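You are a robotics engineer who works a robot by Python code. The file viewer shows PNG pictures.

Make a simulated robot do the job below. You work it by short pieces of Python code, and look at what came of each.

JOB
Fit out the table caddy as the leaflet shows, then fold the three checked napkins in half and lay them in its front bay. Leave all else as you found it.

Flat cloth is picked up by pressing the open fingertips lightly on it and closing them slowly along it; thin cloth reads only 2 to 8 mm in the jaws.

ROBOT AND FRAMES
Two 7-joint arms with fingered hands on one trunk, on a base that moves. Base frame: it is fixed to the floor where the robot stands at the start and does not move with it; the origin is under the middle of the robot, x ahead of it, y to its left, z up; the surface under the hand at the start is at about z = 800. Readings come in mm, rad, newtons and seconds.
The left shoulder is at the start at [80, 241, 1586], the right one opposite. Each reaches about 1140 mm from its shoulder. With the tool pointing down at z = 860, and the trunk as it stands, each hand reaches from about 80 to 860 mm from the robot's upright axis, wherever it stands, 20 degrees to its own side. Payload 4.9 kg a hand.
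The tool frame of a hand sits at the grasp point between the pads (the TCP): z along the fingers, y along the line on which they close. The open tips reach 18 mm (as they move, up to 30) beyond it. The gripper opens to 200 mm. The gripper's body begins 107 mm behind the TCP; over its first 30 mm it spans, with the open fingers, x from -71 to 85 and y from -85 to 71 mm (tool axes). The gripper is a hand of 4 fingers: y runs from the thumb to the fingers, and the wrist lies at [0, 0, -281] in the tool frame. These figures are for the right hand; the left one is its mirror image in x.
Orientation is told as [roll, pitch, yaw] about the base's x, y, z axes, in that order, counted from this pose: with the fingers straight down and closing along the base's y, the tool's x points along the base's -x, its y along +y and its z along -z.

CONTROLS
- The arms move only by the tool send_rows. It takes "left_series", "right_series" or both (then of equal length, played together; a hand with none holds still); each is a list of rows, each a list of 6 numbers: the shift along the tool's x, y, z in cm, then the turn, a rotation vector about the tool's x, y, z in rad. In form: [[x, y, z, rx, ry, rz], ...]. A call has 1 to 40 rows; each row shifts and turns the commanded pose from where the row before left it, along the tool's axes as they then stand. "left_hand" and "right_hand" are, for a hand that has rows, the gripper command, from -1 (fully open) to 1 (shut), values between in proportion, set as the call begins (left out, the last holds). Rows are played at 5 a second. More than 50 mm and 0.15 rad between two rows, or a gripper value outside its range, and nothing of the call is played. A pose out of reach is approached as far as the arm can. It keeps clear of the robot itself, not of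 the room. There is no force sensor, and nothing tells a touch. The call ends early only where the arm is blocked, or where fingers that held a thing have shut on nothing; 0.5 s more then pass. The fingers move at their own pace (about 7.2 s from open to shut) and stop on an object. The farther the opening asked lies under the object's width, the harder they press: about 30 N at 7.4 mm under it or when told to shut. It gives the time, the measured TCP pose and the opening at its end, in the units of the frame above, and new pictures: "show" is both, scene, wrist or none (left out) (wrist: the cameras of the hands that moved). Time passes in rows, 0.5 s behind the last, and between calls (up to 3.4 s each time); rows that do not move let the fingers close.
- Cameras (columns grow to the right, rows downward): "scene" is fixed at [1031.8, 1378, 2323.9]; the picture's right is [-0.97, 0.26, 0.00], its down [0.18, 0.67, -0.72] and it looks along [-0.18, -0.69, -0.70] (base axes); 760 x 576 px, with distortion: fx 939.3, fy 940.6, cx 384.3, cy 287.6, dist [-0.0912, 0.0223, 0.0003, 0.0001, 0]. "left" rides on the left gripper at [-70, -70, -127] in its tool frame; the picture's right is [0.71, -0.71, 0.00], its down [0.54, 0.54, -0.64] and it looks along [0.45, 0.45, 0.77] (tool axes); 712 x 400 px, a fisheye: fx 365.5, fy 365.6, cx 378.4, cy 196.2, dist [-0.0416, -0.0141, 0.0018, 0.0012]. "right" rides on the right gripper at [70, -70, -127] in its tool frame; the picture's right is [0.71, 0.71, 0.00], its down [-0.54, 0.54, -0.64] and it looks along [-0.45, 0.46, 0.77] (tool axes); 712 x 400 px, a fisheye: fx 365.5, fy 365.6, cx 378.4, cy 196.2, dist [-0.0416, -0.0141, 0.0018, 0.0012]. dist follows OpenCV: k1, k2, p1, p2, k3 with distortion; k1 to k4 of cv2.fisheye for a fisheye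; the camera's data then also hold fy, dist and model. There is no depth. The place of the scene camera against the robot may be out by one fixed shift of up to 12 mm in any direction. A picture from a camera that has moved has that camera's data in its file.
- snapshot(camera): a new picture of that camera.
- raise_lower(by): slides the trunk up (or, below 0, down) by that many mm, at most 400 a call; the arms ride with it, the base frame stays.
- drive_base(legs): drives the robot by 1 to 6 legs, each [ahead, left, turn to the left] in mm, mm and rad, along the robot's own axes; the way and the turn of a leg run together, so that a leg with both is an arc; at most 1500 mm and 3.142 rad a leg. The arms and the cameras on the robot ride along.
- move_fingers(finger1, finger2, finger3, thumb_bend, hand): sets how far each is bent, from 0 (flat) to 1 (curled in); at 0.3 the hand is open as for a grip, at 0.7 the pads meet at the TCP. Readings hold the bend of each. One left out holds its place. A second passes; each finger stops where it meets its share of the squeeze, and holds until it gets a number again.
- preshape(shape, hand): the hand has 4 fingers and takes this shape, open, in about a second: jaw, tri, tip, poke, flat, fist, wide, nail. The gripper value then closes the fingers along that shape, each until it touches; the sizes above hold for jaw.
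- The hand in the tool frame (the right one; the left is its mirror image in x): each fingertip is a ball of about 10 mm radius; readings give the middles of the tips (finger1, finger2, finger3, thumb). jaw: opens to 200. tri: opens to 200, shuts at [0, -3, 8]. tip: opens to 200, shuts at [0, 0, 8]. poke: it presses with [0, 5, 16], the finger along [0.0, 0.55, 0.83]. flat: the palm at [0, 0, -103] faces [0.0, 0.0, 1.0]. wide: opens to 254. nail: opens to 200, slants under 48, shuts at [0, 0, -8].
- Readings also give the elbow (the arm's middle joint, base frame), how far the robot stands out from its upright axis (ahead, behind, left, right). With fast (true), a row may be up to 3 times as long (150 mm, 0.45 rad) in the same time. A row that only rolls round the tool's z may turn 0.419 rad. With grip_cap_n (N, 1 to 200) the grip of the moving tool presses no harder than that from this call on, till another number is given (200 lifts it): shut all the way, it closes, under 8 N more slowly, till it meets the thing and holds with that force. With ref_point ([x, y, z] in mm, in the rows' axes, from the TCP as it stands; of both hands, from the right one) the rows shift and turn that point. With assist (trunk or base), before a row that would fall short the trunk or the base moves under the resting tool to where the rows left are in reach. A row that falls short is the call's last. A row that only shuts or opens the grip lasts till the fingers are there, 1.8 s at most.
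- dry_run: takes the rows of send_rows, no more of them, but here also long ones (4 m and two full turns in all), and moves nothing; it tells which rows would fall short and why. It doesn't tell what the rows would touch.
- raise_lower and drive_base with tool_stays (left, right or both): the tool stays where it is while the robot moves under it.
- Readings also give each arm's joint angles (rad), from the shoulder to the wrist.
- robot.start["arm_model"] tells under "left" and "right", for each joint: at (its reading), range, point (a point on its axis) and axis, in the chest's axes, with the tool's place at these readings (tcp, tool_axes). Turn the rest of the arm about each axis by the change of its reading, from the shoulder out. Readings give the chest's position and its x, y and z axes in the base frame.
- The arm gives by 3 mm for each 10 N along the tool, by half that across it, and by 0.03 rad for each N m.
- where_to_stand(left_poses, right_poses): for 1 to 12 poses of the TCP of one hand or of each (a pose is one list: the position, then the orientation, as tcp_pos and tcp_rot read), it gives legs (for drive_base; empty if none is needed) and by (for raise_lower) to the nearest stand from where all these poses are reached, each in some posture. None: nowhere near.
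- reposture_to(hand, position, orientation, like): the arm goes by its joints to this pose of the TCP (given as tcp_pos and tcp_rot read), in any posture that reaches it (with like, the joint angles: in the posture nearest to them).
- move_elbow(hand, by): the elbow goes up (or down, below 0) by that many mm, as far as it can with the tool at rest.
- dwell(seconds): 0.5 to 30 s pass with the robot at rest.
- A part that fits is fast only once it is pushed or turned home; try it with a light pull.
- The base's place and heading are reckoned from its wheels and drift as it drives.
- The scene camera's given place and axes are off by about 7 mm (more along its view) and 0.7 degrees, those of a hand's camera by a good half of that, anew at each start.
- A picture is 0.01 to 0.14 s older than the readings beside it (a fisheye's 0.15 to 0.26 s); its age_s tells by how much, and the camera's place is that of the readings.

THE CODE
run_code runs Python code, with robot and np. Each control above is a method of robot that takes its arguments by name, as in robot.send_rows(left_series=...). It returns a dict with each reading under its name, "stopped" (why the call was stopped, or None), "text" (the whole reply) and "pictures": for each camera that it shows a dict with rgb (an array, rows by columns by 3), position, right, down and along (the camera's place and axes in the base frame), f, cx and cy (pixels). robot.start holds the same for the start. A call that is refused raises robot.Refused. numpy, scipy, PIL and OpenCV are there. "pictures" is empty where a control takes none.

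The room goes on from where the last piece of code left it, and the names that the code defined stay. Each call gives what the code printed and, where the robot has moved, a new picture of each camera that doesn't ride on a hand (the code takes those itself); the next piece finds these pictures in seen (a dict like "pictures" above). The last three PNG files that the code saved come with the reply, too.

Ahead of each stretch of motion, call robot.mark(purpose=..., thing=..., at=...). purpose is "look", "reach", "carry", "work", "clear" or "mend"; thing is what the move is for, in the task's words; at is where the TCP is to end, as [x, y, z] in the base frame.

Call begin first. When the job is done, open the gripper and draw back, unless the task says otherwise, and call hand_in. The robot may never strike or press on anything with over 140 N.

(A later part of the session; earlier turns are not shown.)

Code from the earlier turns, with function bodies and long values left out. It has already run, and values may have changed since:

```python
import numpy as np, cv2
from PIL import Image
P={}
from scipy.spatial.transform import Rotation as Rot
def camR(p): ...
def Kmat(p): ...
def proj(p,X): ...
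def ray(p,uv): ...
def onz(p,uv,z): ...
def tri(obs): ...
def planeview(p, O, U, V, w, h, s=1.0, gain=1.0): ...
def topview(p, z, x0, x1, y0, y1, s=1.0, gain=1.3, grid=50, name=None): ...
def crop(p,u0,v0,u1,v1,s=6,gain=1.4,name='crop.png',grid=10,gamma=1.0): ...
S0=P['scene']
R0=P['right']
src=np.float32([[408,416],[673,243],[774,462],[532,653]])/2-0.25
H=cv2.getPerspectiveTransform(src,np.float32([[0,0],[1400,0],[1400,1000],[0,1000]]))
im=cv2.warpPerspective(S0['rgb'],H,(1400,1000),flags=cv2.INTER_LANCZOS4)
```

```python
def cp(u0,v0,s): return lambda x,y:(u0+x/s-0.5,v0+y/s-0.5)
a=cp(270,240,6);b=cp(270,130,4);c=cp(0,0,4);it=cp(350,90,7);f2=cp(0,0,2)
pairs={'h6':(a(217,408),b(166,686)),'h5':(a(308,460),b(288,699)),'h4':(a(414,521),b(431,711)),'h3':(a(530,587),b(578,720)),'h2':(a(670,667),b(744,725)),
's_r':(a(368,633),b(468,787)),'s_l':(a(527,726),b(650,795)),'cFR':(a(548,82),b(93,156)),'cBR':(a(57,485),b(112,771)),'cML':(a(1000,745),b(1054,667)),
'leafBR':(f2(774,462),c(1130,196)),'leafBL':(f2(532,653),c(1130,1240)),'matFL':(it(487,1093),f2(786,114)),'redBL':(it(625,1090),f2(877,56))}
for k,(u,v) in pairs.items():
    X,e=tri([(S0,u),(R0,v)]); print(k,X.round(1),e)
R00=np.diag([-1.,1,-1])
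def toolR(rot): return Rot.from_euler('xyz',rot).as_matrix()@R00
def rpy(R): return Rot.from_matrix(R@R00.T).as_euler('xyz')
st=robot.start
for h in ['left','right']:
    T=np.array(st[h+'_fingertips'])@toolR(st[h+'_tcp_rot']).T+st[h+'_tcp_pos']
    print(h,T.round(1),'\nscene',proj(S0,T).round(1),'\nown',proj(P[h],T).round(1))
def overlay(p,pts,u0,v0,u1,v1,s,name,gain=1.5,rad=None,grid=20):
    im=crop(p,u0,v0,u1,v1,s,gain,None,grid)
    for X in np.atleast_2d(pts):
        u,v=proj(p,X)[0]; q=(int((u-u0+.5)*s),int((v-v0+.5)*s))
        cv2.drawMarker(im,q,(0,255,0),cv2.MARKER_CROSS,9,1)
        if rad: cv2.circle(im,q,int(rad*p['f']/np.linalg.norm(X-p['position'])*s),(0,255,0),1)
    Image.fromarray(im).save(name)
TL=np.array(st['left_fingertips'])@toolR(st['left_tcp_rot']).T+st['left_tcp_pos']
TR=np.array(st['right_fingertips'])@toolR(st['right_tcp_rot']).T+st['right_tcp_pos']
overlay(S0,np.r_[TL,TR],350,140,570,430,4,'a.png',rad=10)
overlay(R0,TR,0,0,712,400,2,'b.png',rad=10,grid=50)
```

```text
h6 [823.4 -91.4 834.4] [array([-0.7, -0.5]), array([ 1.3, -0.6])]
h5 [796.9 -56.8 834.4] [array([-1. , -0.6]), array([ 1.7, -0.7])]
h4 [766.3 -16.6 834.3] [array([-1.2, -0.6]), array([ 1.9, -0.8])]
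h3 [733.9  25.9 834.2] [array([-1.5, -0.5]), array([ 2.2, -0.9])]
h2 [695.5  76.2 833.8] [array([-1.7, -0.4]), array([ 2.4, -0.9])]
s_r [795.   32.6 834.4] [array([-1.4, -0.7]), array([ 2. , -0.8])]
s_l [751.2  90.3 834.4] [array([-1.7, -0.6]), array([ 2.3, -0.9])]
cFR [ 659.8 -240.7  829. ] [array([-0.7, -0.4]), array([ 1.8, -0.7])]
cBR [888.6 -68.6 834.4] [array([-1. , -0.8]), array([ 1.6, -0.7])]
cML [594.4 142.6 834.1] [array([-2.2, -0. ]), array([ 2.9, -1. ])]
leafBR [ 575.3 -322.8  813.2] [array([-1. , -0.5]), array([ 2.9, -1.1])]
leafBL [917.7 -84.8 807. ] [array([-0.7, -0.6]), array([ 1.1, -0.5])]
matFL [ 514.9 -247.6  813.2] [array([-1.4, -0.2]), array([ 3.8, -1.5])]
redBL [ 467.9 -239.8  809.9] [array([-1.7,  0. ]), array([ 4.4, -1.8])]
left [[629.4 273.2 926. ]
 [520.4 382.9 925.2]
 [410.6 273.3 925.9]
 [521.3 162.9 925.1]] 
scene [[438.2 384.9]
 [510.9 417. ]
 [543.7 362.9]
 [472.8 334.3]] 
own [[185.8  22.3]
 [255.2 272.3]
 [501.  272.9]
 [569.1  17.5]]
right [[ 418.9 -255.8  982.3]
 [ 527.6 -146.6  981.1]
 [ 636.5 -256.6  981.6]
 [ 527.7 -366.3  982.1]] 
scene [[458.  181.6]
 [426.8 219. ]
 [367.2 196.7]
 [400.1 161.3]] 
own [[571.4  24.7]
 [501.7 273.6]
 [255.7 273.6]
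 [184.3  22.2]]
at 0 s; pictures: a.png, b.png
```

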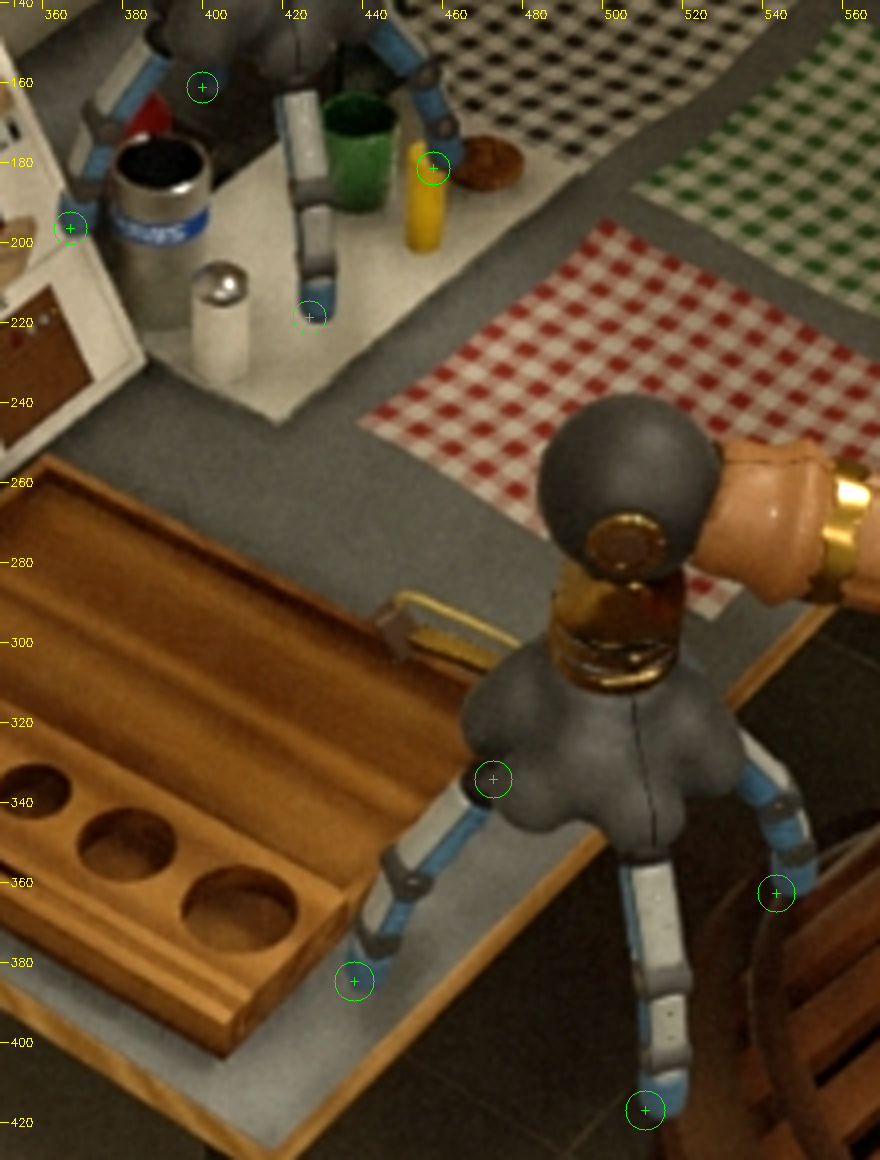

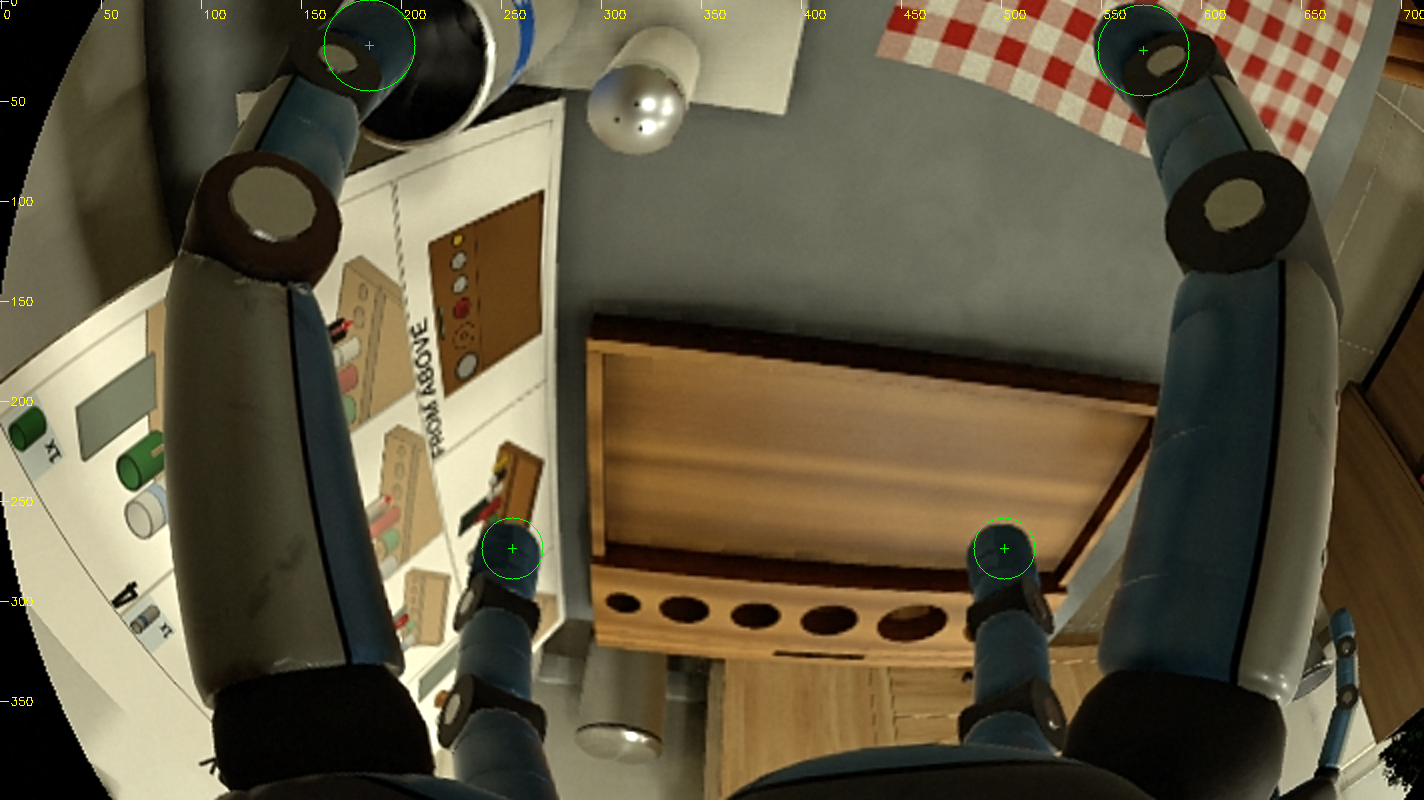

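```python
from scipy.optimize import least_squares
def onplane(p,uv,P0,n):
    r=ray(p,uv); n=np.array(n,float); t=((np.array(P0)-p['position'])@n)/(r@n); return p['position']+r*t[:,None]
# bundle adjustment store
OBS=[]  # (pic, camkey, name, uv)
KNOWN={}
def addobs(p,ck,d):
    for k,uv in d.items(): OBS.append((p,ck,k,np.array(uv,float)))
addobs(S0,'scene',{k:v[0] for k,v in pairs.items()}); addobs(R0,'right',{k:v[1] for k,v in pairs.items()})
addobs(S0,'scene',{'h1':a(840,763)})
o=cp(350,140,4)
addobs(S0,'scene',{'tl0':o(368,968),'tl1':o(666,1097),'tl2':o(796,878),'tr0':o(443,147),'tr1':o(317,303),'tr2':o(79,217),'tr3':o(209,76)})
for i in range(4): KNOWN[f'tl{i}']=TL[i]; KNOWN[f'tr{i}']=TR[i]
addobs(R0,'right',{'tr1':f2(1000,554),'tr2':f2(507,554),'tr0':f2(1140,50),'tr3':f2(367,47)})
CORR={k:np.zeros(6) for k in ['scene','left','right']}
def corr(p,ck,x=None):
    x=CORR[ck] if x is None else x
    R=camR(p); q=dict(p); q['position']=p['position']+x[:3]@R
    R2=Rot.from_rotvec(x[3:]).as_matrix()@R
    q['right'],q['down'],q['along']=R2; return q
PT={}
ZGROUP={'top':['h1','h2','h3','h4','h5','h6','s_r','s_l','cBR','cML'],'table':['matFL','redBL']}
def BA(verbose=True):
    names=sorted({o[2] for o in OBS if o[2] not in KNOWN})
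    x0=[CORR[k] for k in ['scene','left','right']]
    for n in names:
        ob=[(corr(p,ck),uv) for p,ck,k,uv in OBS if k==n]
        x0.append(tri(ob)[0] if len(ob)>1 else onz(ob[0][0],ob[0][1],820)[0])
    x0=np.concatenate(x0)
    def res(x,det=False):
        C={k:x[6*i:6*i+6] for i,k in enumerate(['scene','left','right'])}
        X={n:x[18+3*i:21+3*i] for i,n in enumerate(names)}; X.update(KNOWN)
        r=[];cache={};D=[]
        for p,ck,k,uv in OBS:
            if id(p) not in cache: cache[id(p)]=corr(p,ck,C[ck])
            e=proj(cache[id(p)],X[k])[0]-uv; D.append((ck,k,e.round(1)))
            r.append(e/((2.0 if ck!='scene' else 1.0) if k in KNOWN else (0.4 if ck=='scene' else 0.8)))
        r.append(C['scene']/np.array([9,9,12,.009,.009,.009]))
        for k in ['left','right']: r.append(C[k]/np.array([2.5,2.5,3,.005,.005,.005]))
        for g,ns in ZGROUP.items():
            z=np.array([X[n][2] for n in ns if n in X]); r.append((z-z.mean())/0.5)
        if det: return C,X,D
        return np.concatenate(r)
    s=least_squares(res,x0,loss='soft_l1',x_scale='jac')
    C,X,D=res(s.x,True); CORR.update(C); PT.update(X)
    if verbose:
        print({k:v.round(4) for k,v in C.items()})
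        for n in names: print(n,X[n].round(1),[tuple(e) for ck,k,e in D if k==n and np.abs(e).max()>1.0])
BA()
Sc=corr(S0,'scene')
zt=PT['matFL'][2]
tc=onz(Sc,[f2(837,860),f2(370,553),f2(1297,393)],zt); print('table corners',tc.round())
eu=tc[2]-tc[0]; eu/=np.linalg.norm(eu); ev=np.array([-eu[1],eu[0],0]); print(eu,ev,np.degrees(np.arctan2(ev[1],ev[0])))
W=tc[1]+ev*10
sb=onplane(Sc,[f2(472,56)],W,ev)[0]; sf=onz(Sc,[f2(695,153),f2(945,0)],sb[2]); print('shelf',sb.round(),sf.round(), 'uv',[(round(q@eu),round(q@ev)) for q in [sb,*sf,*tc]])
lb,rb=PT['leafBL'],PT['leafBR']
n=(rb-lb); n[2]=0; n/=np.linalg.norm(n)
print('leaf top',onplane(Sc,[f2(408,416)],lb,n).round(),onplane(Sc,[f2(673,243)],rb,n).round())
for k,uv in {'tin':it(285,885),'salt':it(386,990),'pot':it(625,690),'must':it(741,775),'lid':it(850,640),'card':it(650,520)}.items():
    q=onz(Sc,uv,zt)[0]; print(k,q.round(),round(q@eu),round(q@ev))
```

```text
{'scene': array([-6.1520e-01,  3.4789e+00,  8.3903e+00,  1.4000e-03,  2.8000e-03,
       -7.4000e-03]), 'left': array([-0.,  0., -0.,  0.,  0.,  0.]), 'right': array([ 9.384e-01, -2.263e-01,  6.383e-01, -3.600e-03, -1.400e-03,
       -6.000e-04])}
cBR [893.6 -66.2 829.4] []
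cFR [ 664.7 -239.2  821.3] []
cML [598.5 146.1 829.4] []
h1 [654.7 139.1 829.4] []
h2 [700.1  79.8 829.3] []
h3 [738.7  29.4 829.4] []
h4 [771.3 -13.4 829.4] []
h5 [802.  -53.9 829.4] []
h6 [828.6 -88.9 829.4] []
leafBL [923.  -83.  802.1] []
leafBR [ 579.6 -323.5  802.8] []
matFL [ 518.3 -246.4  802.7] []
redBL [ 470.6 -238.5  802.3] []
s_l [755.8  93.5 829.5] []
s_r [799.8  35.7 829.4] []
table corners [[ 678.  281.  803.]
 [1080. -294.  803.]
 [-107. -275.  803.]]
[-0.81626732 -0.57767436  0.        ] [ 0.57767436 -0.81626732  0.        ] -54.71286513293699
shelf [ 874. -452. 1334.] [[ 691. -196. 1334.]
 [ 350. -433. 1334.]] uv [(-452, 874), (-451, 559), (-36, 555), (-716, 162), (-712, 864), (246, 162)]
leaf top [[1009. -206. 1064.]] [[ 667. -448. 1059.]]
tin [ 555. -374.  803.] -237 627
salt [ 536. -310.  803.] -259 563
pot [ 404. -449.  803.] -71 600
must [ 379. -390.  803.] -84 537
lid [ 314. -455.  803.] 7 553
card [ 363. -546.  803.] 19 656
at 0 s; pictures: none, as the robot has not moved
```

```python
crop(S0,180,340,340,520,s=6,gain=2.2,name='a.png')
crop(S0,220,0,560,130,s=4,gain=1.5,name='b.png',grid=20)
for uv in [f2(432,965),f2(560,850),f2(660,765),f2(497,945)]:
    q=onz(Sc,uv,0)[0]; print(q.round(),round(q@eu),round(q@ev))
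W=np.array([527.7,-256.4,990+281]); print(proj(Sc,W), np.linalg.norm(W-Sc['position']))
```

```text
[1118. -272.    0.] -756 868
[ 897. -431.    0.] -483 870
[ 710. -556.    0.] -258 864
[1020. -282.    0.] -670 819
[[417.35171848  75.99884293]] 2001.0688490903708
at 0 s; pictures: a.png, b.png
```

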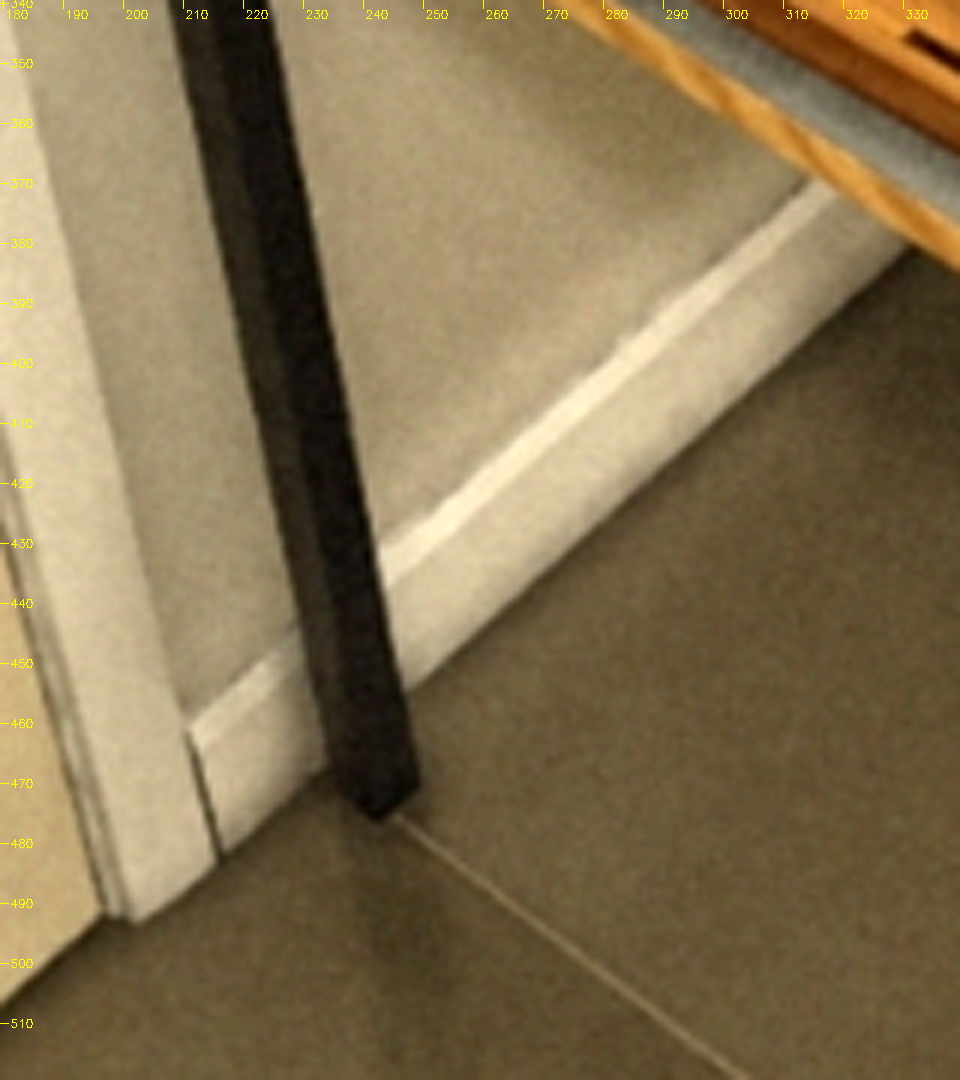

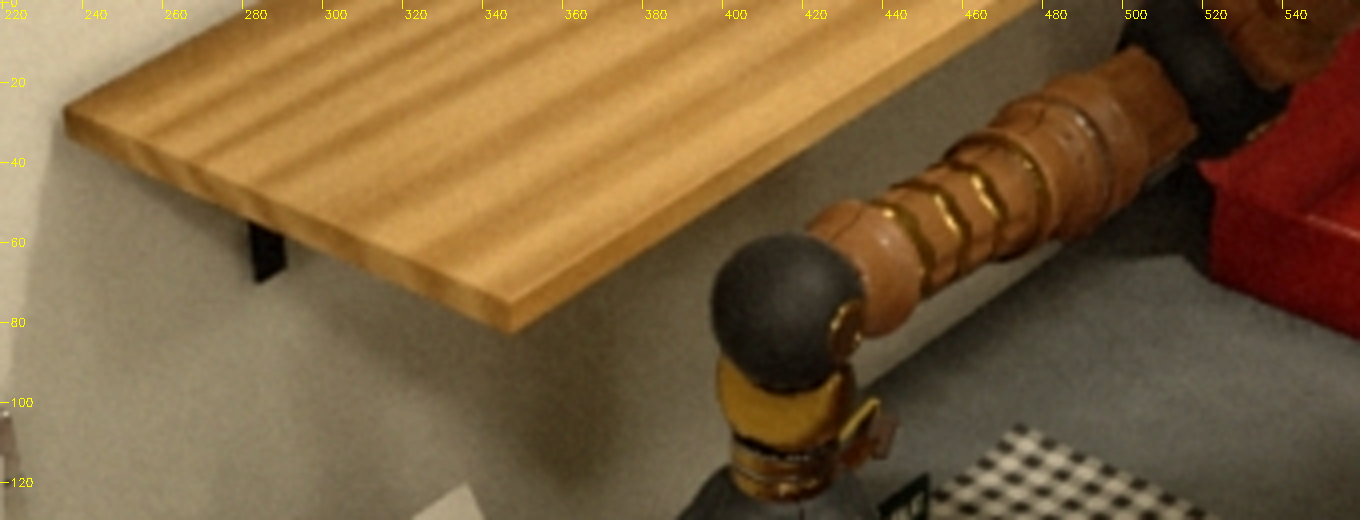

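```python
from scipy.spatial.transform import Slerp
EZ=np.array([0,0,1.]); TH=np.arctan2(eu[1],eu[0])
def B(u,v,z): return u*eu+v*ev+z*EZ
def UV(q): q=np.array(q,float); return np.stack([q@eu,q@ev,q[...,2]],-1)
def Ry(yaw_deg,tilt=0,tdir=None):
    # tool down with yaw; tilt (deg): fingers lean toward horizontal direction tdir
    R=Rot.from_euler('z',yaw_deg,degrees=True).as_matrix()@R00
    if tilt:
        ax=np.cross(-EZ,np.array(tdir,float)); ax/=np.linalg.norm(ax)
        R=Rot.from_rotvec(ax*np.radians(tilt)).as_matrix()@R
    return R
CMD={h:(np.array(st[h+'_tcp_pos'],float),toolR(st[h+'_tcp_rot'])) for h in ['left','right']}
LAST=dict(st)
def meas(h): return np.array(LAST[h+'_tcp_pos'],float),toolR(LAST[h+'_tcp_rot'])
def sync(h): CMD[h]=meas(h)
def dense(start,wps,blend):
    Ps=[start[0]]+[np.array(w[0],float) for w in wps]; Rs=[start[1]]
    for w in wps: Rs.append(w[1] if w[1] is not None else Rs[-1])
    pts=[];qs=[]
    for i in range(len(Ps)-1):
        ang=Rot.from_matrix(Rs[i].T@Rs[i+1]).magnitude()
        n=max(2,int(max(np.linalg.norm(Ps[i+1]-Ps[i]),ang*280)))
        t=np.arange(n)/n; pts.append(Ps[i]+t[:,None]*(Ps[i+1]-Ps[i]))
        qs.append(Slerp([0,1],Rot.from_matrix([Rs[i],Rs[i+1]]))(t).as_matrix())
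    pts=np.vstack(pts+[Ps[-1][None]]); qs=np.concatenate(qs+[Rs[-1][None]])
    if blend>0 and len(wps)>1:
        N=len(pts); p2=pts.copy(); q2=qs.copy()
        for i in range(N):
            k=int(min(blend,i,N-1-i)); p2[i]=pts[i-k:i+k+1].mean(0)
            u,s,vt=np.linalg.svd(qs[i-k:i+k+1].mean(0)); q2[i]=u@vt
        pts,qs=p2,q2
    return pts,qs
def timing(L,v,acc,vend):
    s=[0.];x=0;dt=0.02;vv=0;T=[0]
    while x<L:
        vv=min(v,vv+acc*dt,np.sqrt(2*acc*0.6*max(L-x,0))+vend*0.2); x+=vv*dt; s.append(min(x,L)); T.append(T[-1]+dt)
    return np.array(T),np.array(s)
def path(h,wps,v=38,acc=14,blend=25,n=None):
    pts,qs=dense(CMD[h],wps,blend)
    ds=np.maximum(np.linalg.norm(np.diff(pts,axis=0),axis=1),Rot.from_matrix(np.einsum('nji,njk->nik',qs[:-1],qs[1:])).magnitude()*280)+1e-9
    S=np.r_[0,np.cumsum(ds)]; T,s=timing(S[-1],v,acc,2)
    n=n or max(1,int(np.ceil(T[-1]))); ss=np.interp(np.arange(1,n+1)/n*T[-1],T,s); ss[-1]=S[-1]
    sl=Slerp(S,Rot.from_matrix(qs))
    return [(np.array([np.interp(x,S,pts[:,k]) for k in range(3)]),sl(min(x,S[-1])).as_matrix()) for x in ss]
def torows(start,poses):
    p,R=start;rows=[]
    for q,Q in poses:
        rows.append([float(x) for x in np.r_[R.T@(q-p)/10,Rot.from_matrix(R.T@Q).as_rotvec()]]); p,R=q,Q
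    return rows
def report(r,hs):
    LAST.update({k:v for k,v in r.items() if k!='pictures'})
    if r['stopped']: print('STOPPED',r['stopped'])
    for h in hs:
        p,R=meas(h); print(h,'t',r['time'],'uvz',UV(p).round(1),'rpy',np.degrees(rpy(R)).round(1),'err',UV(p-CMD[h][0]).round(1),round(np.degrees(Rot.from_matrix(R.T@CMD[h][1]).magnitude()),2),'w',r[h+'_grip_width'],'bend',r[h+'_bend'],'elbow',UV(r[h+'_elbow']).round(),'q',np.round(r[h+'_joint angles'],2))
def play(pl,grip={},**kw):
    n=max(len(x) for x in pl.values()); pl={h:list(x)+[x[-1]]*(n-len(x)) for h,x in pl.items()}
    for i in range(0,n,40):
        args={}
        for h,x in pl.items():
            args[h+'_series']=torows(CMD[h],x[i:i+40])
            if h in grip and i==0: args[h+'_hand']=float(grip[h])
        r=robot.send_rows(**args,**kw)
        for h,x in pl.items(): CMD[h]=x[i:i+40][-1]
        report(r,pl.keys())
        if r['stopped']: print(r['text'][:600]); break
    return r
def go(h,wps,g=None,v=38,acc=14,blend=25,hold=0,n=None,**kw):
    x=path(h,wps,v,acc,blend,n); x+= [x[-1]]*hold
    return play({h:x},{} if g is None else {h:g},**kw)
def dry(h,wps,**kw):
    r=robot.dry_run(**{h+'_series':torows(CMD[h],path(h,wps,**kw))[:40]}); print(r['text']); return r
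def G(w): return 1-w/100.
def snap(c,name=None,s=2,gain=1.3):
    p=robot.snapshot(camera=c)['pictures'][c]
    if name: crop(p,0,0,p['rgb'].shape[1],p['rgb'].shape[0],s,gain,name,50)
    return p
def mark(pu,th,at): robot.mark(purpose=pu,thing=th,at=[round(float(x),1) for x in at])
r=dry('right',[(B(-60,480,1000),Ry(-110))]); print(r.keys())
```

```text
every row is in reach
right fingertips at the last pose, as now bent (base frame): [[362.0, -255.0, 993.0], [428.0, -394.0, 993.0], [288.0, -460.0, 993.0], [222.0, -320.0, 993.0]]
dict_keys(['stopped', 'text', 'every row is in reach', 'right fingertips at the last pose, as now bent (base frame)', 'pictures'])
at 0 s; pictures: scene
```

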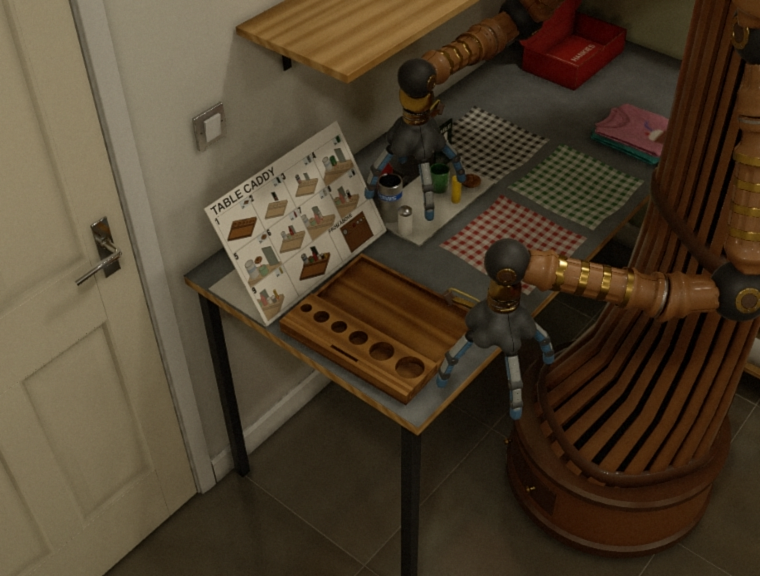

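```python
tgt=B(-30,485,1000); mark('reach','table card',tgt)
r=go('right',[(B(-160,480,995),Ry(-58)),(tgt,Ry(-112))])
R1=snap('right','a.png',gain=1.5); S1=snap('scene'); crop(S1,340,70,540,260,6,1.8,'b.png')
```

```text
STOPPED stopped in row 13 (right hand): the arm was blocked; the commanded pose is now the measured one
right t 3.0 uvz [-125.4  479.6  995.5] rpy [  0.3   0.  -73.2] err [-95.4  -5.4  -4.5] 38.78 w 200.0 bend [0.3, 0.3, 0.3, 0.3] elbow [ 292.  505. 1294.] q [ 1.74  0.92 -2.22  2.28  0.68 -1.6   0.45]
time: 3.0
left_tcp_pos: [520.7, 272.4, 933.7]
left_tcp_rot: [0.0, 0.002, -0.002]
left_grip_width: 200.0
left_shape: jaw
left_bend: [0.3, 0.3, 0.3, 0.3]
left_fingertips: [[-109.1, 0.6, 7.8], [0.1, 110.1, 8.6], [109.7, 0.3, 7.9], [-1.2, -109.9, 8.7]]
left_joint angles: [-1.625, -0.422, 1.342, 1.88, 0.419, -1.759, 1.957]
left_elbow: [130.0, 413.0, 1175.0]
right_tcp_pos: [379.4, -319.0, 995.5]
right_tcp_rot: [0.005, 0.0, -1.278]
right_grip_width: 200.0
right_shape: jaw
right_bend: [0.3, 0.3, 0.3, 0.3]
right_fingertips: [[108.8, 0.6, 7.9], [0.1, 109.8, 8.7], [-108.8, -0.2, 8.2], [0.0, -109.9, 8.1]]
at 3 s; pictures: scene, a.png, b.png
```

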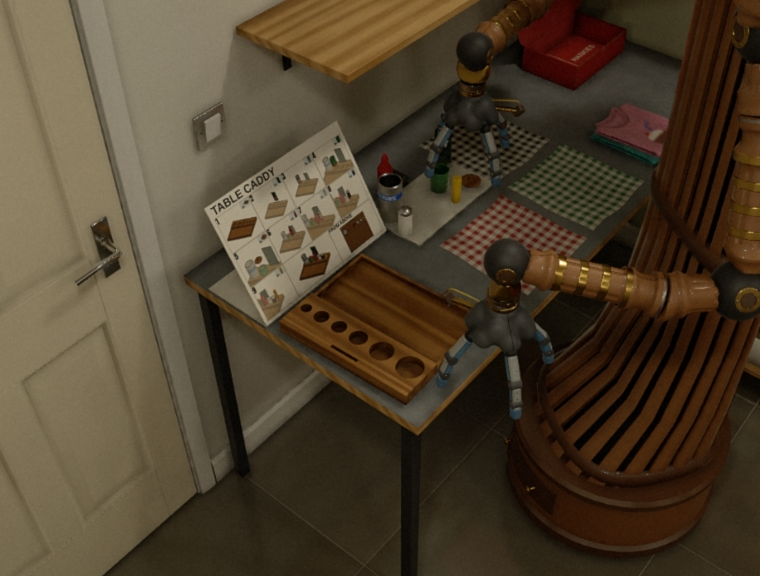

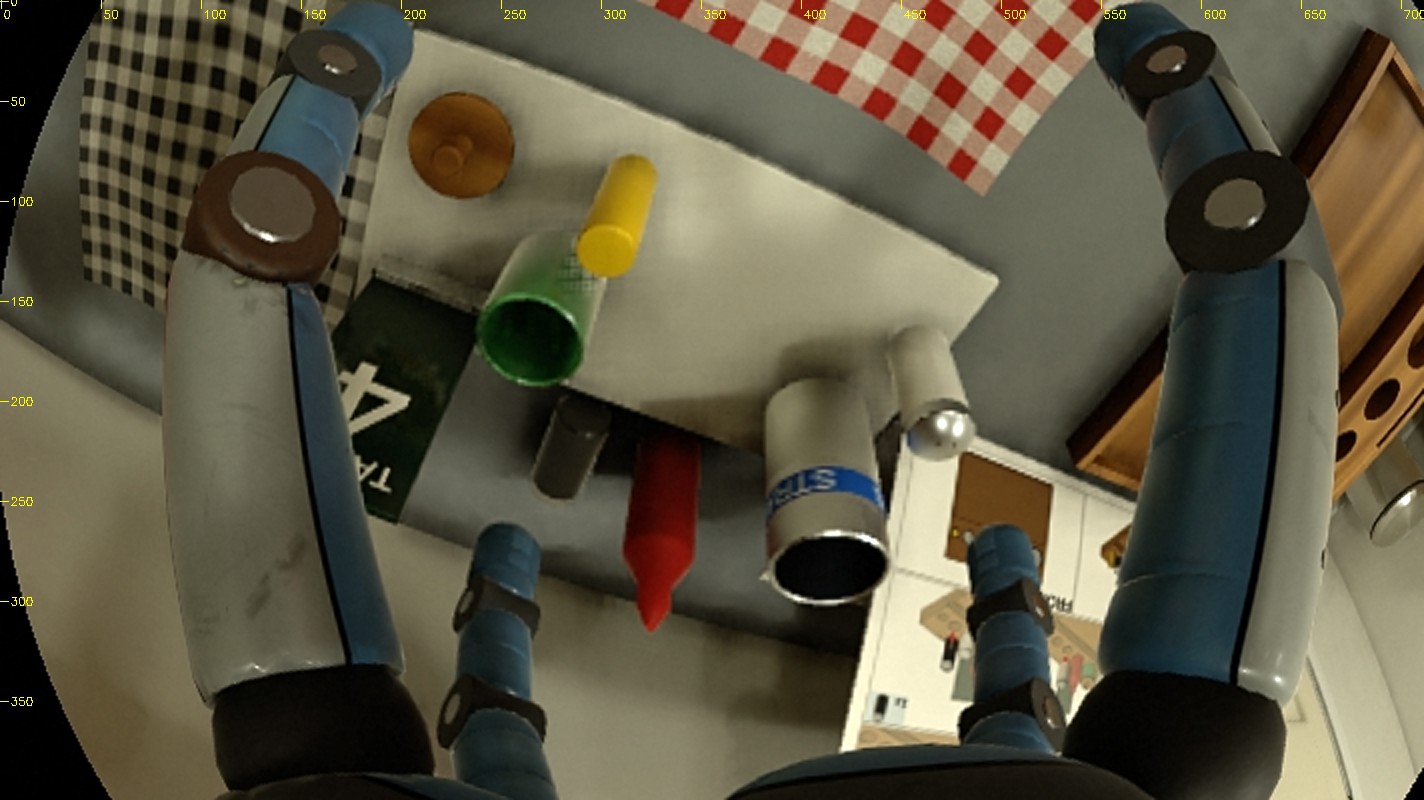

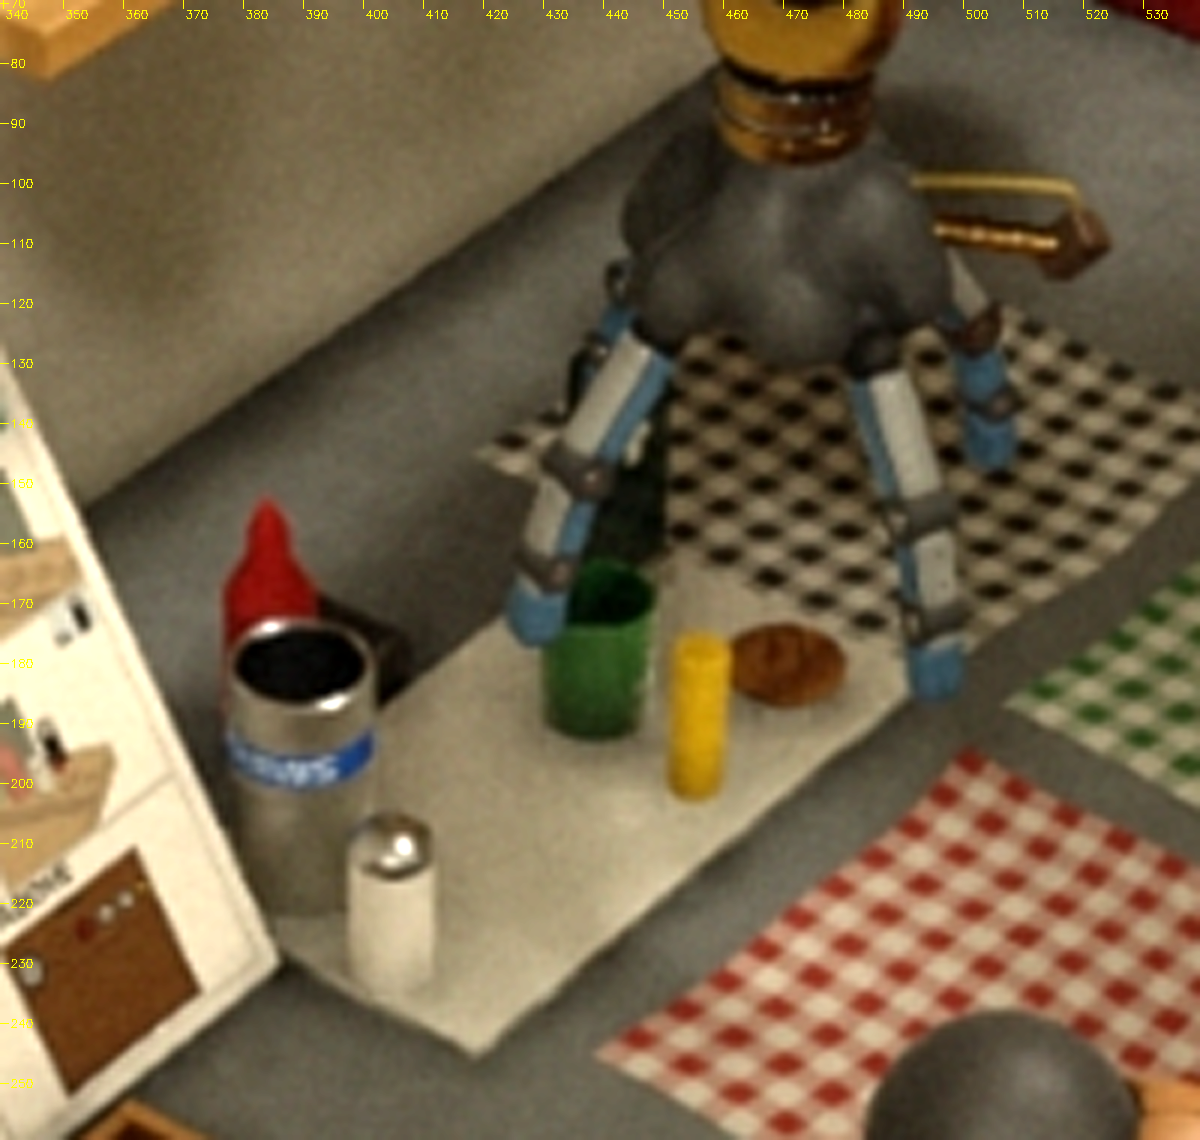

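```python
sync('right')
AM=st['arm_model']
def chest(rd=None):
    rd=rd or LAST; return np.array(rd['chest position'],float),np.array(rd['chest axes'],float).T
def fk(h,q,ch):
    m=AM[h]; R=np.eye(3); t=np.zeros(3); pts=[];axs=[]
    for i in range(7):
        p=R@np.array(m['point'][i])+t; a_=R@np.array(m['axis'][i]); a_/=np.linalg.norm(a_)
        pts.append(p);axs.append(a_)
        Q=Rot.from_rotvec(a_*(q[i]-m['at'][i])).as_matrix(); R=Q@R; t=Q@(t-p)+p
    tcp=R@np.array(m['tcp'])+t; Rt=R@np.array(m['tool_axes']).T
    c,C=ch
    return C@tcp+c,C@Rt,np.array(pts)@C.T+c,np.array(axs)@C.T
def ikstep(h,q,p,R,ch,W=None,it=8):
    q=np.array(q,float); lim=np.array(AM[h]['range'])
    for k in range(it):
        t,Rt,pts,axs=fk(h,q,ch)
        e=np.r_[(p-t)/1000,Rot.from_matrix(R@Rt.T).as_rotvec()]
        if np.linalg.norm(e)<1e-4: break
        J=np.r_[np.cross(axs,(t-pts)/1000).T,axs.T]
        w=np.ones(7)
        for rep in range(3):
            Jw=J*w; dq=w*(Jw.T@np.linalg.solve(Jw@Jw.T+1e-5*np.eye(6),e))
            bad=((q+dq)<lim[:,0]+.03)|((q+dq)>lim[:,1]-.03)
            if not (bad&(w>0)).any(): break
            w[bad]=0
        q=np.clip(q+dq*min(1,0.3/max(np.abs(dq).max(),1e-9)),lim[:,0],lim[:,1])
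    return q,np.linalg.norm(e)
def shelfdist(pts,rad):
    X=UV(pts); lo=np.array([-455,555,1298]);hi=np.array([900,900,1335])
    d=np.linalg.norm(np.maximum(0,np.maximum(lo-X,X-hi)),axis=1); return (d-rad).min()
def armclear(h,q,ch):
    t,Rt,pts,axs=fk(h,q,ch); s=np.linspace(0,1,10)[:,None]
    return min(shelfdist(pts[1]+s*(pts[3]-pts[1]),58),shelfdist(pts[3]+s*(pts[5]-pts[3]),(58-16*s[:,0])))
def simu(h,poses,q0=None,ch=None,verbose=True):
    ch=ch or chest(); q=np.array(LAST[h+'_joint angles'] if q0 is None else q0); out=[]
    for p,R in poses:
        q,e=ikstep(h,q,p,R,ch); t,Rt,pts,axs=fk(h,q,ch)
        out.append((q.copy(),e,UV(pts[3]),armclear(h,q,ch)))
        if verbose: print(UV(p).round(),q.round(2),round(e,4),'elb',UV(pts[3]).round(),'clr',round(out[-1][3]))
    return out
print(LAST['chest position'],LAST['chest axes'],LAST['robot x, y, heading'])
t,Rt,pts,axs=fk('right',LAST['right_joint angles'],chest()); print(t,LAST['right_tcp_pos'],pts[3],LAST['right_elbow'])
keep=CMD['right']; CMD['right']=(np.array(st['right_tcp_pos']),toolR(st['right_tcp_rot']))
ps=path('right',[(B(-160,480,995),Ry(-58)),(tgt,Ry(-112))]); CMD['right']=keep
_=simu('right',ps,st['right_joint angles'],chest(st))
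```

```text
[4.0, -1.0, 1586.2] [[1.0, -0.0001, -0.0025], [0.0001, 1.0, 0.0006], [0.0025, -0.0006, 1.0]] [-0.3, 1.7, -0.002]
[ 376.77584043 -318.50668918  997.01992097] [379.4, -319.0, 995.5] [  53.12882599 -581.25702446 1293.65236113] [54.0, -581.0, 1294.0]
[-280.  513.  990.] [ 1.31  0.7  -1.81  1.97  0.68 -1.73 -0.85] 0.0 elb [ 133.  519. 1237.] clr 8
[-271.  511.  990.] [ 1.35  0.68 -1.82  1.99  0.67 -1.75 -0.8 ] 0.0 elb [ 142.  510. 1231.] clr 10
[-256.  507.  991.] [ 1.42  0.65 -1.85  2.02  0.64 -1.77 -0.7 ] 0.0 elb [ 155.  495. 1223.] clr 13
[-240.  502.  992.] [ 1.5   0.62 -1.89  2.06  0.6  -1.79 -0.6 ] 0.0 elb [ 170.  478. 1215.] clr 17
[-224.  498.  992.] [ 1.58  0.6  -1.94  2.1   0.57 -1.81 -0.5 ] 0.0 elb [ 184.  460. 1209.] clr 20
[-207.  493.  993.] [ 1.67  0.59 -1.99  2.13  0.55 -1.83 -0.4 ] 0.0 elb [ 198.  443. 1204.] clr 24
[-191.  489.  994.] [ 1.76  0.58 -2.05  2.17  0.52 -1.84 -0.3 ] 0.0 elb [ 212.  427. 1200.] clr 28
[-175.  484.  994.] [ 1.76  0.66 -2.09  2.2   0.58 -1.79 -0.1 ] 0.0 elb [ 235.  449. 1220.] clr 32
[-158.  481.  995.] [ 1.75  0.74 -2.14  2.23  0.62 -1.73  0.09] 0.0 elb [ 255.  468. 1242.] clr 35
[-140.  481.  996.] [ 1.84  0.74 -2.17  2.25  0.6  -1.74  0.19] 0.0 elb [ 272.  451. 1241.] clr 35
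[-122.  481.  996.] [ 1.83  0.82 -2.2   2.28  0.64 -1.68  0.36] 0.0 elb [ 293.  467. 1264.] clr 34
[-103.  482.  997.] [ 1.83  0.9  -2.23  2.3   0.67 -1.62  0.53] 0.0 elb [ 312.  482. 1289.] clr 15
[-85. 483. 998.] [ 1.83  0.98 -2.27  2.32  0.69 -1.56  0.7 ] 0.0 elb [ 328.  495. 1315.] clr 2
[-66. 484. 999.] [ 1.83  1.06 -2.3   2.34  0.71 -1.49  0.86] 0.0 elb [ 343.  507. 1342.] clr -9
[-51. 484. 999.] [ 1.83  1.12 -2.33  2.35  0.72 -1.44  0.99] 0.0 elb [ 354.  515. 1364.] clr -9
[ -40.  485. 1000.] [ 1.83  1.16 -2.35  2.36  0.73 -1.4   1.09] 0.0 elb [ 361.  521. 1381.] clr -6
[ -33.  485. 1000.] [ 1.83  1.19 -2.36  2.36  0.73 -1.38  1.15] 0.0 elb [ 365.  524. 1391.] clr -4
[ -30.  485. 1000.] [ 1.83  1.2  -2.36  2.37  0.73 -1.37  1.17] 0.0 elb [ 367.  525. 1395.] clr -4
at 3 s; pictures: none, as the robot has not moved
```

```python
crop(R1,150,0,520,330,4,1.7,'a.png',20,gamma=0.85)
def overlay_lines(p,lines,u0,v0,u1,v1,s,name,gain=1.5,gamma=1.0,grid=20):
    im=crop(p,u0,v0,u1,v1,s,gain,None,grid,gamma)
    for L in lines:
        q=(proj(p,L)-[u0-.5,v0-.5])*s
        cv2.polylines(im,[np.round(q*8).astype(np.int32)],False,(0,255,0),1,cv2.LINE_AA,3)
    if name: Image.fromarray(im).save(name)
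    return im
def circ(c,r,n=48):
    t=np.linspace(0,2*np.pi,n+1); return np.array(c,float)+r*np.c_[np.cos(t),np.sin(t),0*t]
Sc1=corr(S1,'scene')
overlay_lines(Sc1,[circ([0,0,0],290),circ([0,0,780],160),circ([0,0,780],5),circ([0,0,200],290)],480,60,760,576,2,'b.png',gain=1.8)
```

```text
at 3 s; pictures: a.png, b.png
```

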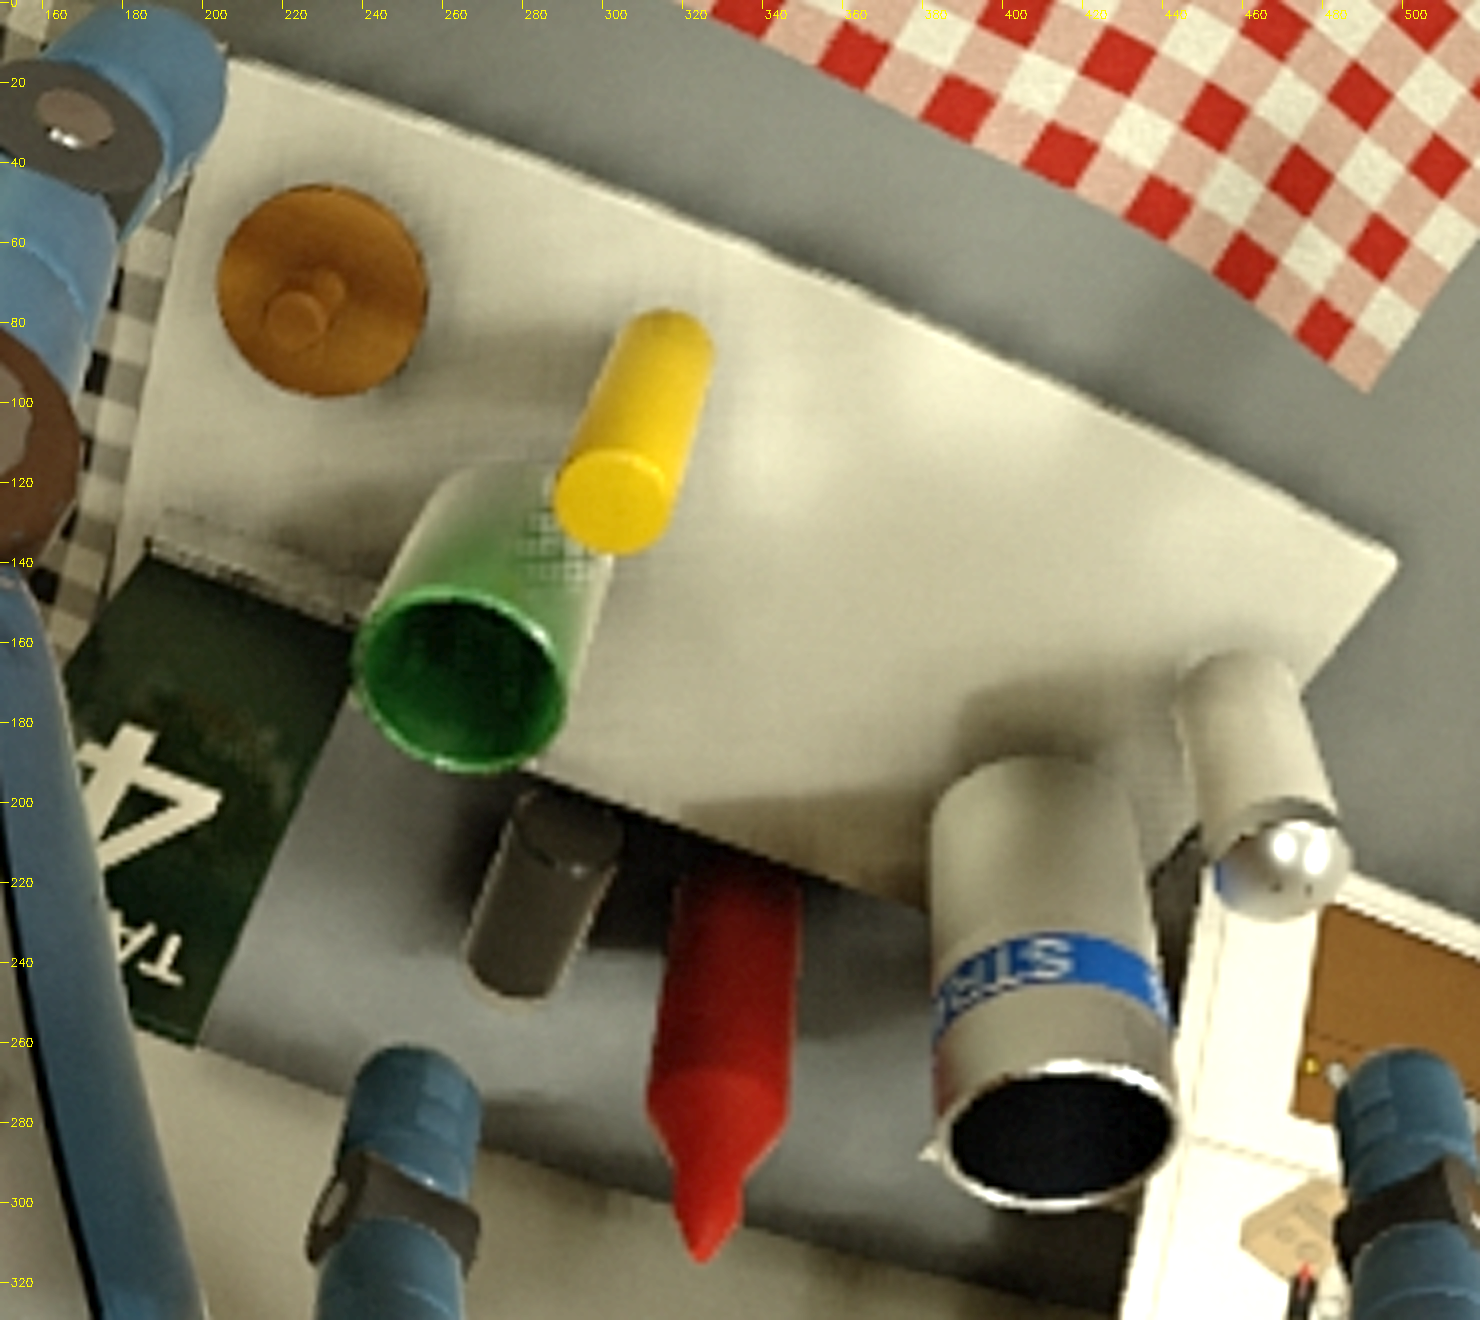

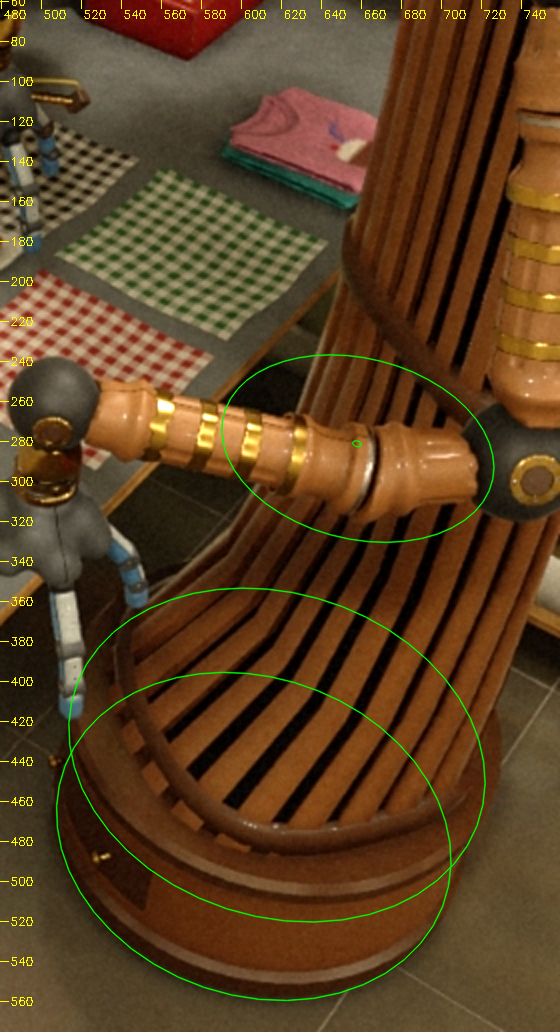

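```python
a=cp(150,0,4); s1=cp(340,70,6)
addobs(R1,'right',{'must':a(614,501),'pot':a(462,678),'tin':a(1057,1135),'ket':a(701,1255),'salt':a(1283,868),'lid':a(322,290),'matFL':a(1398,558),'redBL':a(1369,393),'cFR':f2(1075,470)})
OBS.pop()  # that corner is not certain
addobs(S1,'scene',{'must':s1(702,647),'pot':it(630,549),'tin':s1(301,666),'ket':s1(267,504),'salt':s1(391,848),'lid':s1(787,664)})
addobs(R0,'right',{'salt':f2(636,108)})
BA(False); print(CORR)
for k in ['must','pot','tin','ket','salt','lid','matFL','redBL','h1','h2','h3','h4','h5','h6','s_l','s_r','cFR','cML','cBR']: print(k,UV(PT[k]).round(1))
Rc1=corr(R1,'right');Sc=corr(S0,'scene')
cb=onz(Rc1,a(148,540),803)[0]; print('card bottom',UV(cb),UV(onz(Rc1,a(355,630),803)[0]))
print('card top',UV(onplane(Rc1,a(197,1047),cb,ev)),UV(onplane(Sc,it(712,198),cb,ev)))
print('pepper base',UV(onz(Rc1,a(568,825),801)))
def width(p,uv1,uv2,X):
    r=ray(p,[uv1,uv2]); return 2*np.linalg.norm(X-p['position'])*np.sin(np.arccos(r[0]@r[1])/2)
print('tin',width(Rc1,a(935,1145),a(1181,1125),PT['tin']),'pot',width(Rc1,a(355,655),a(569,702),PT['pot']),'must',width(Rc1,a(555,492),a(672,510),PT['must']),'salt',width(Rc1,a(1213,875),a(1352,862),PT['salt']),'lid',width(Rc1,a(217,280),a(428,300),PT['lid']),'knob',width(Rc1,a(267,318),a(325,324),PT['lid']+[0,0,20]))
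topview(corr(R0,'right'),PT['h3'][2],570,920,-260,220,s=3,name='a.png',grid=50)
topview(Sc,PT['h3'][2],570,920,-260,220,s=3,name='b.png',grid=50,gain=1.7)
```

```text
{'scene': array([-1.02954711e-01,  2.94028248e+00,  1.01812785e+01,  1.76441187e-03,
        2.85161690e-03, -7.46555659e-03]), 'left': array([ 1.41500297e-15,  7.13772286e-16, -4.43652100e-16,  1.67789210e-18,
        1.93240014e-18,  1.59715598e-19]), 'right': array([ 9.92681995e-01,  4.80216309e-01,  1.33996797e-01, -9.04520007e-03,
       -7.04289525e-04,  5.26584866e-04])}
must [-89.1 533.  880.3]
pot [-73.1 597.1 867.8]
tin [-237.4  626.9  913.7]
ket [-174.5  696.8  926.7]
salt [-264.3  558.9  872.3]
lid [ -6.1 545.5 816. ]
matFL [-279.7  501.2  801.7]
redBL [-245.1  466.9  801.2]
h1 [-613.4  265.2  827.8]
h2 [-616.2  339.8  827.7]
h3 [-618.5  403.2  827.8]
h4 [-620.5  457.   827.8]
h5 [-622.2  507.8  827.8]
h6 [-623.8  551.7  827.8]
s_l [-669.5  360.8  827.8]
s_r [-672.   433.4  827.8]
cFR [-403.6  579.6  820.3]
cML [-571.5  227.   827.8]
cBR [-689.8  570.7  827.8]
card bottom [ 29.31392468 642.98594791 803.        ] [-37.56759507 646.32012969 803.        ]
card top [[-45.59640602 642.98594791 951.68053466]] [[ 31.79927737 642.98594791 947.34310136]]
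pepper base [[-115.41488255  688.61060478  801.        ]]
tin 58.71583053894912 pot 49.56124555891499 must 22.71111790301621 salt 33.77446265843171 lid 51.66588120670634 knob 13.576372159704496
at 3 s; pictures: a.png, b.png
```

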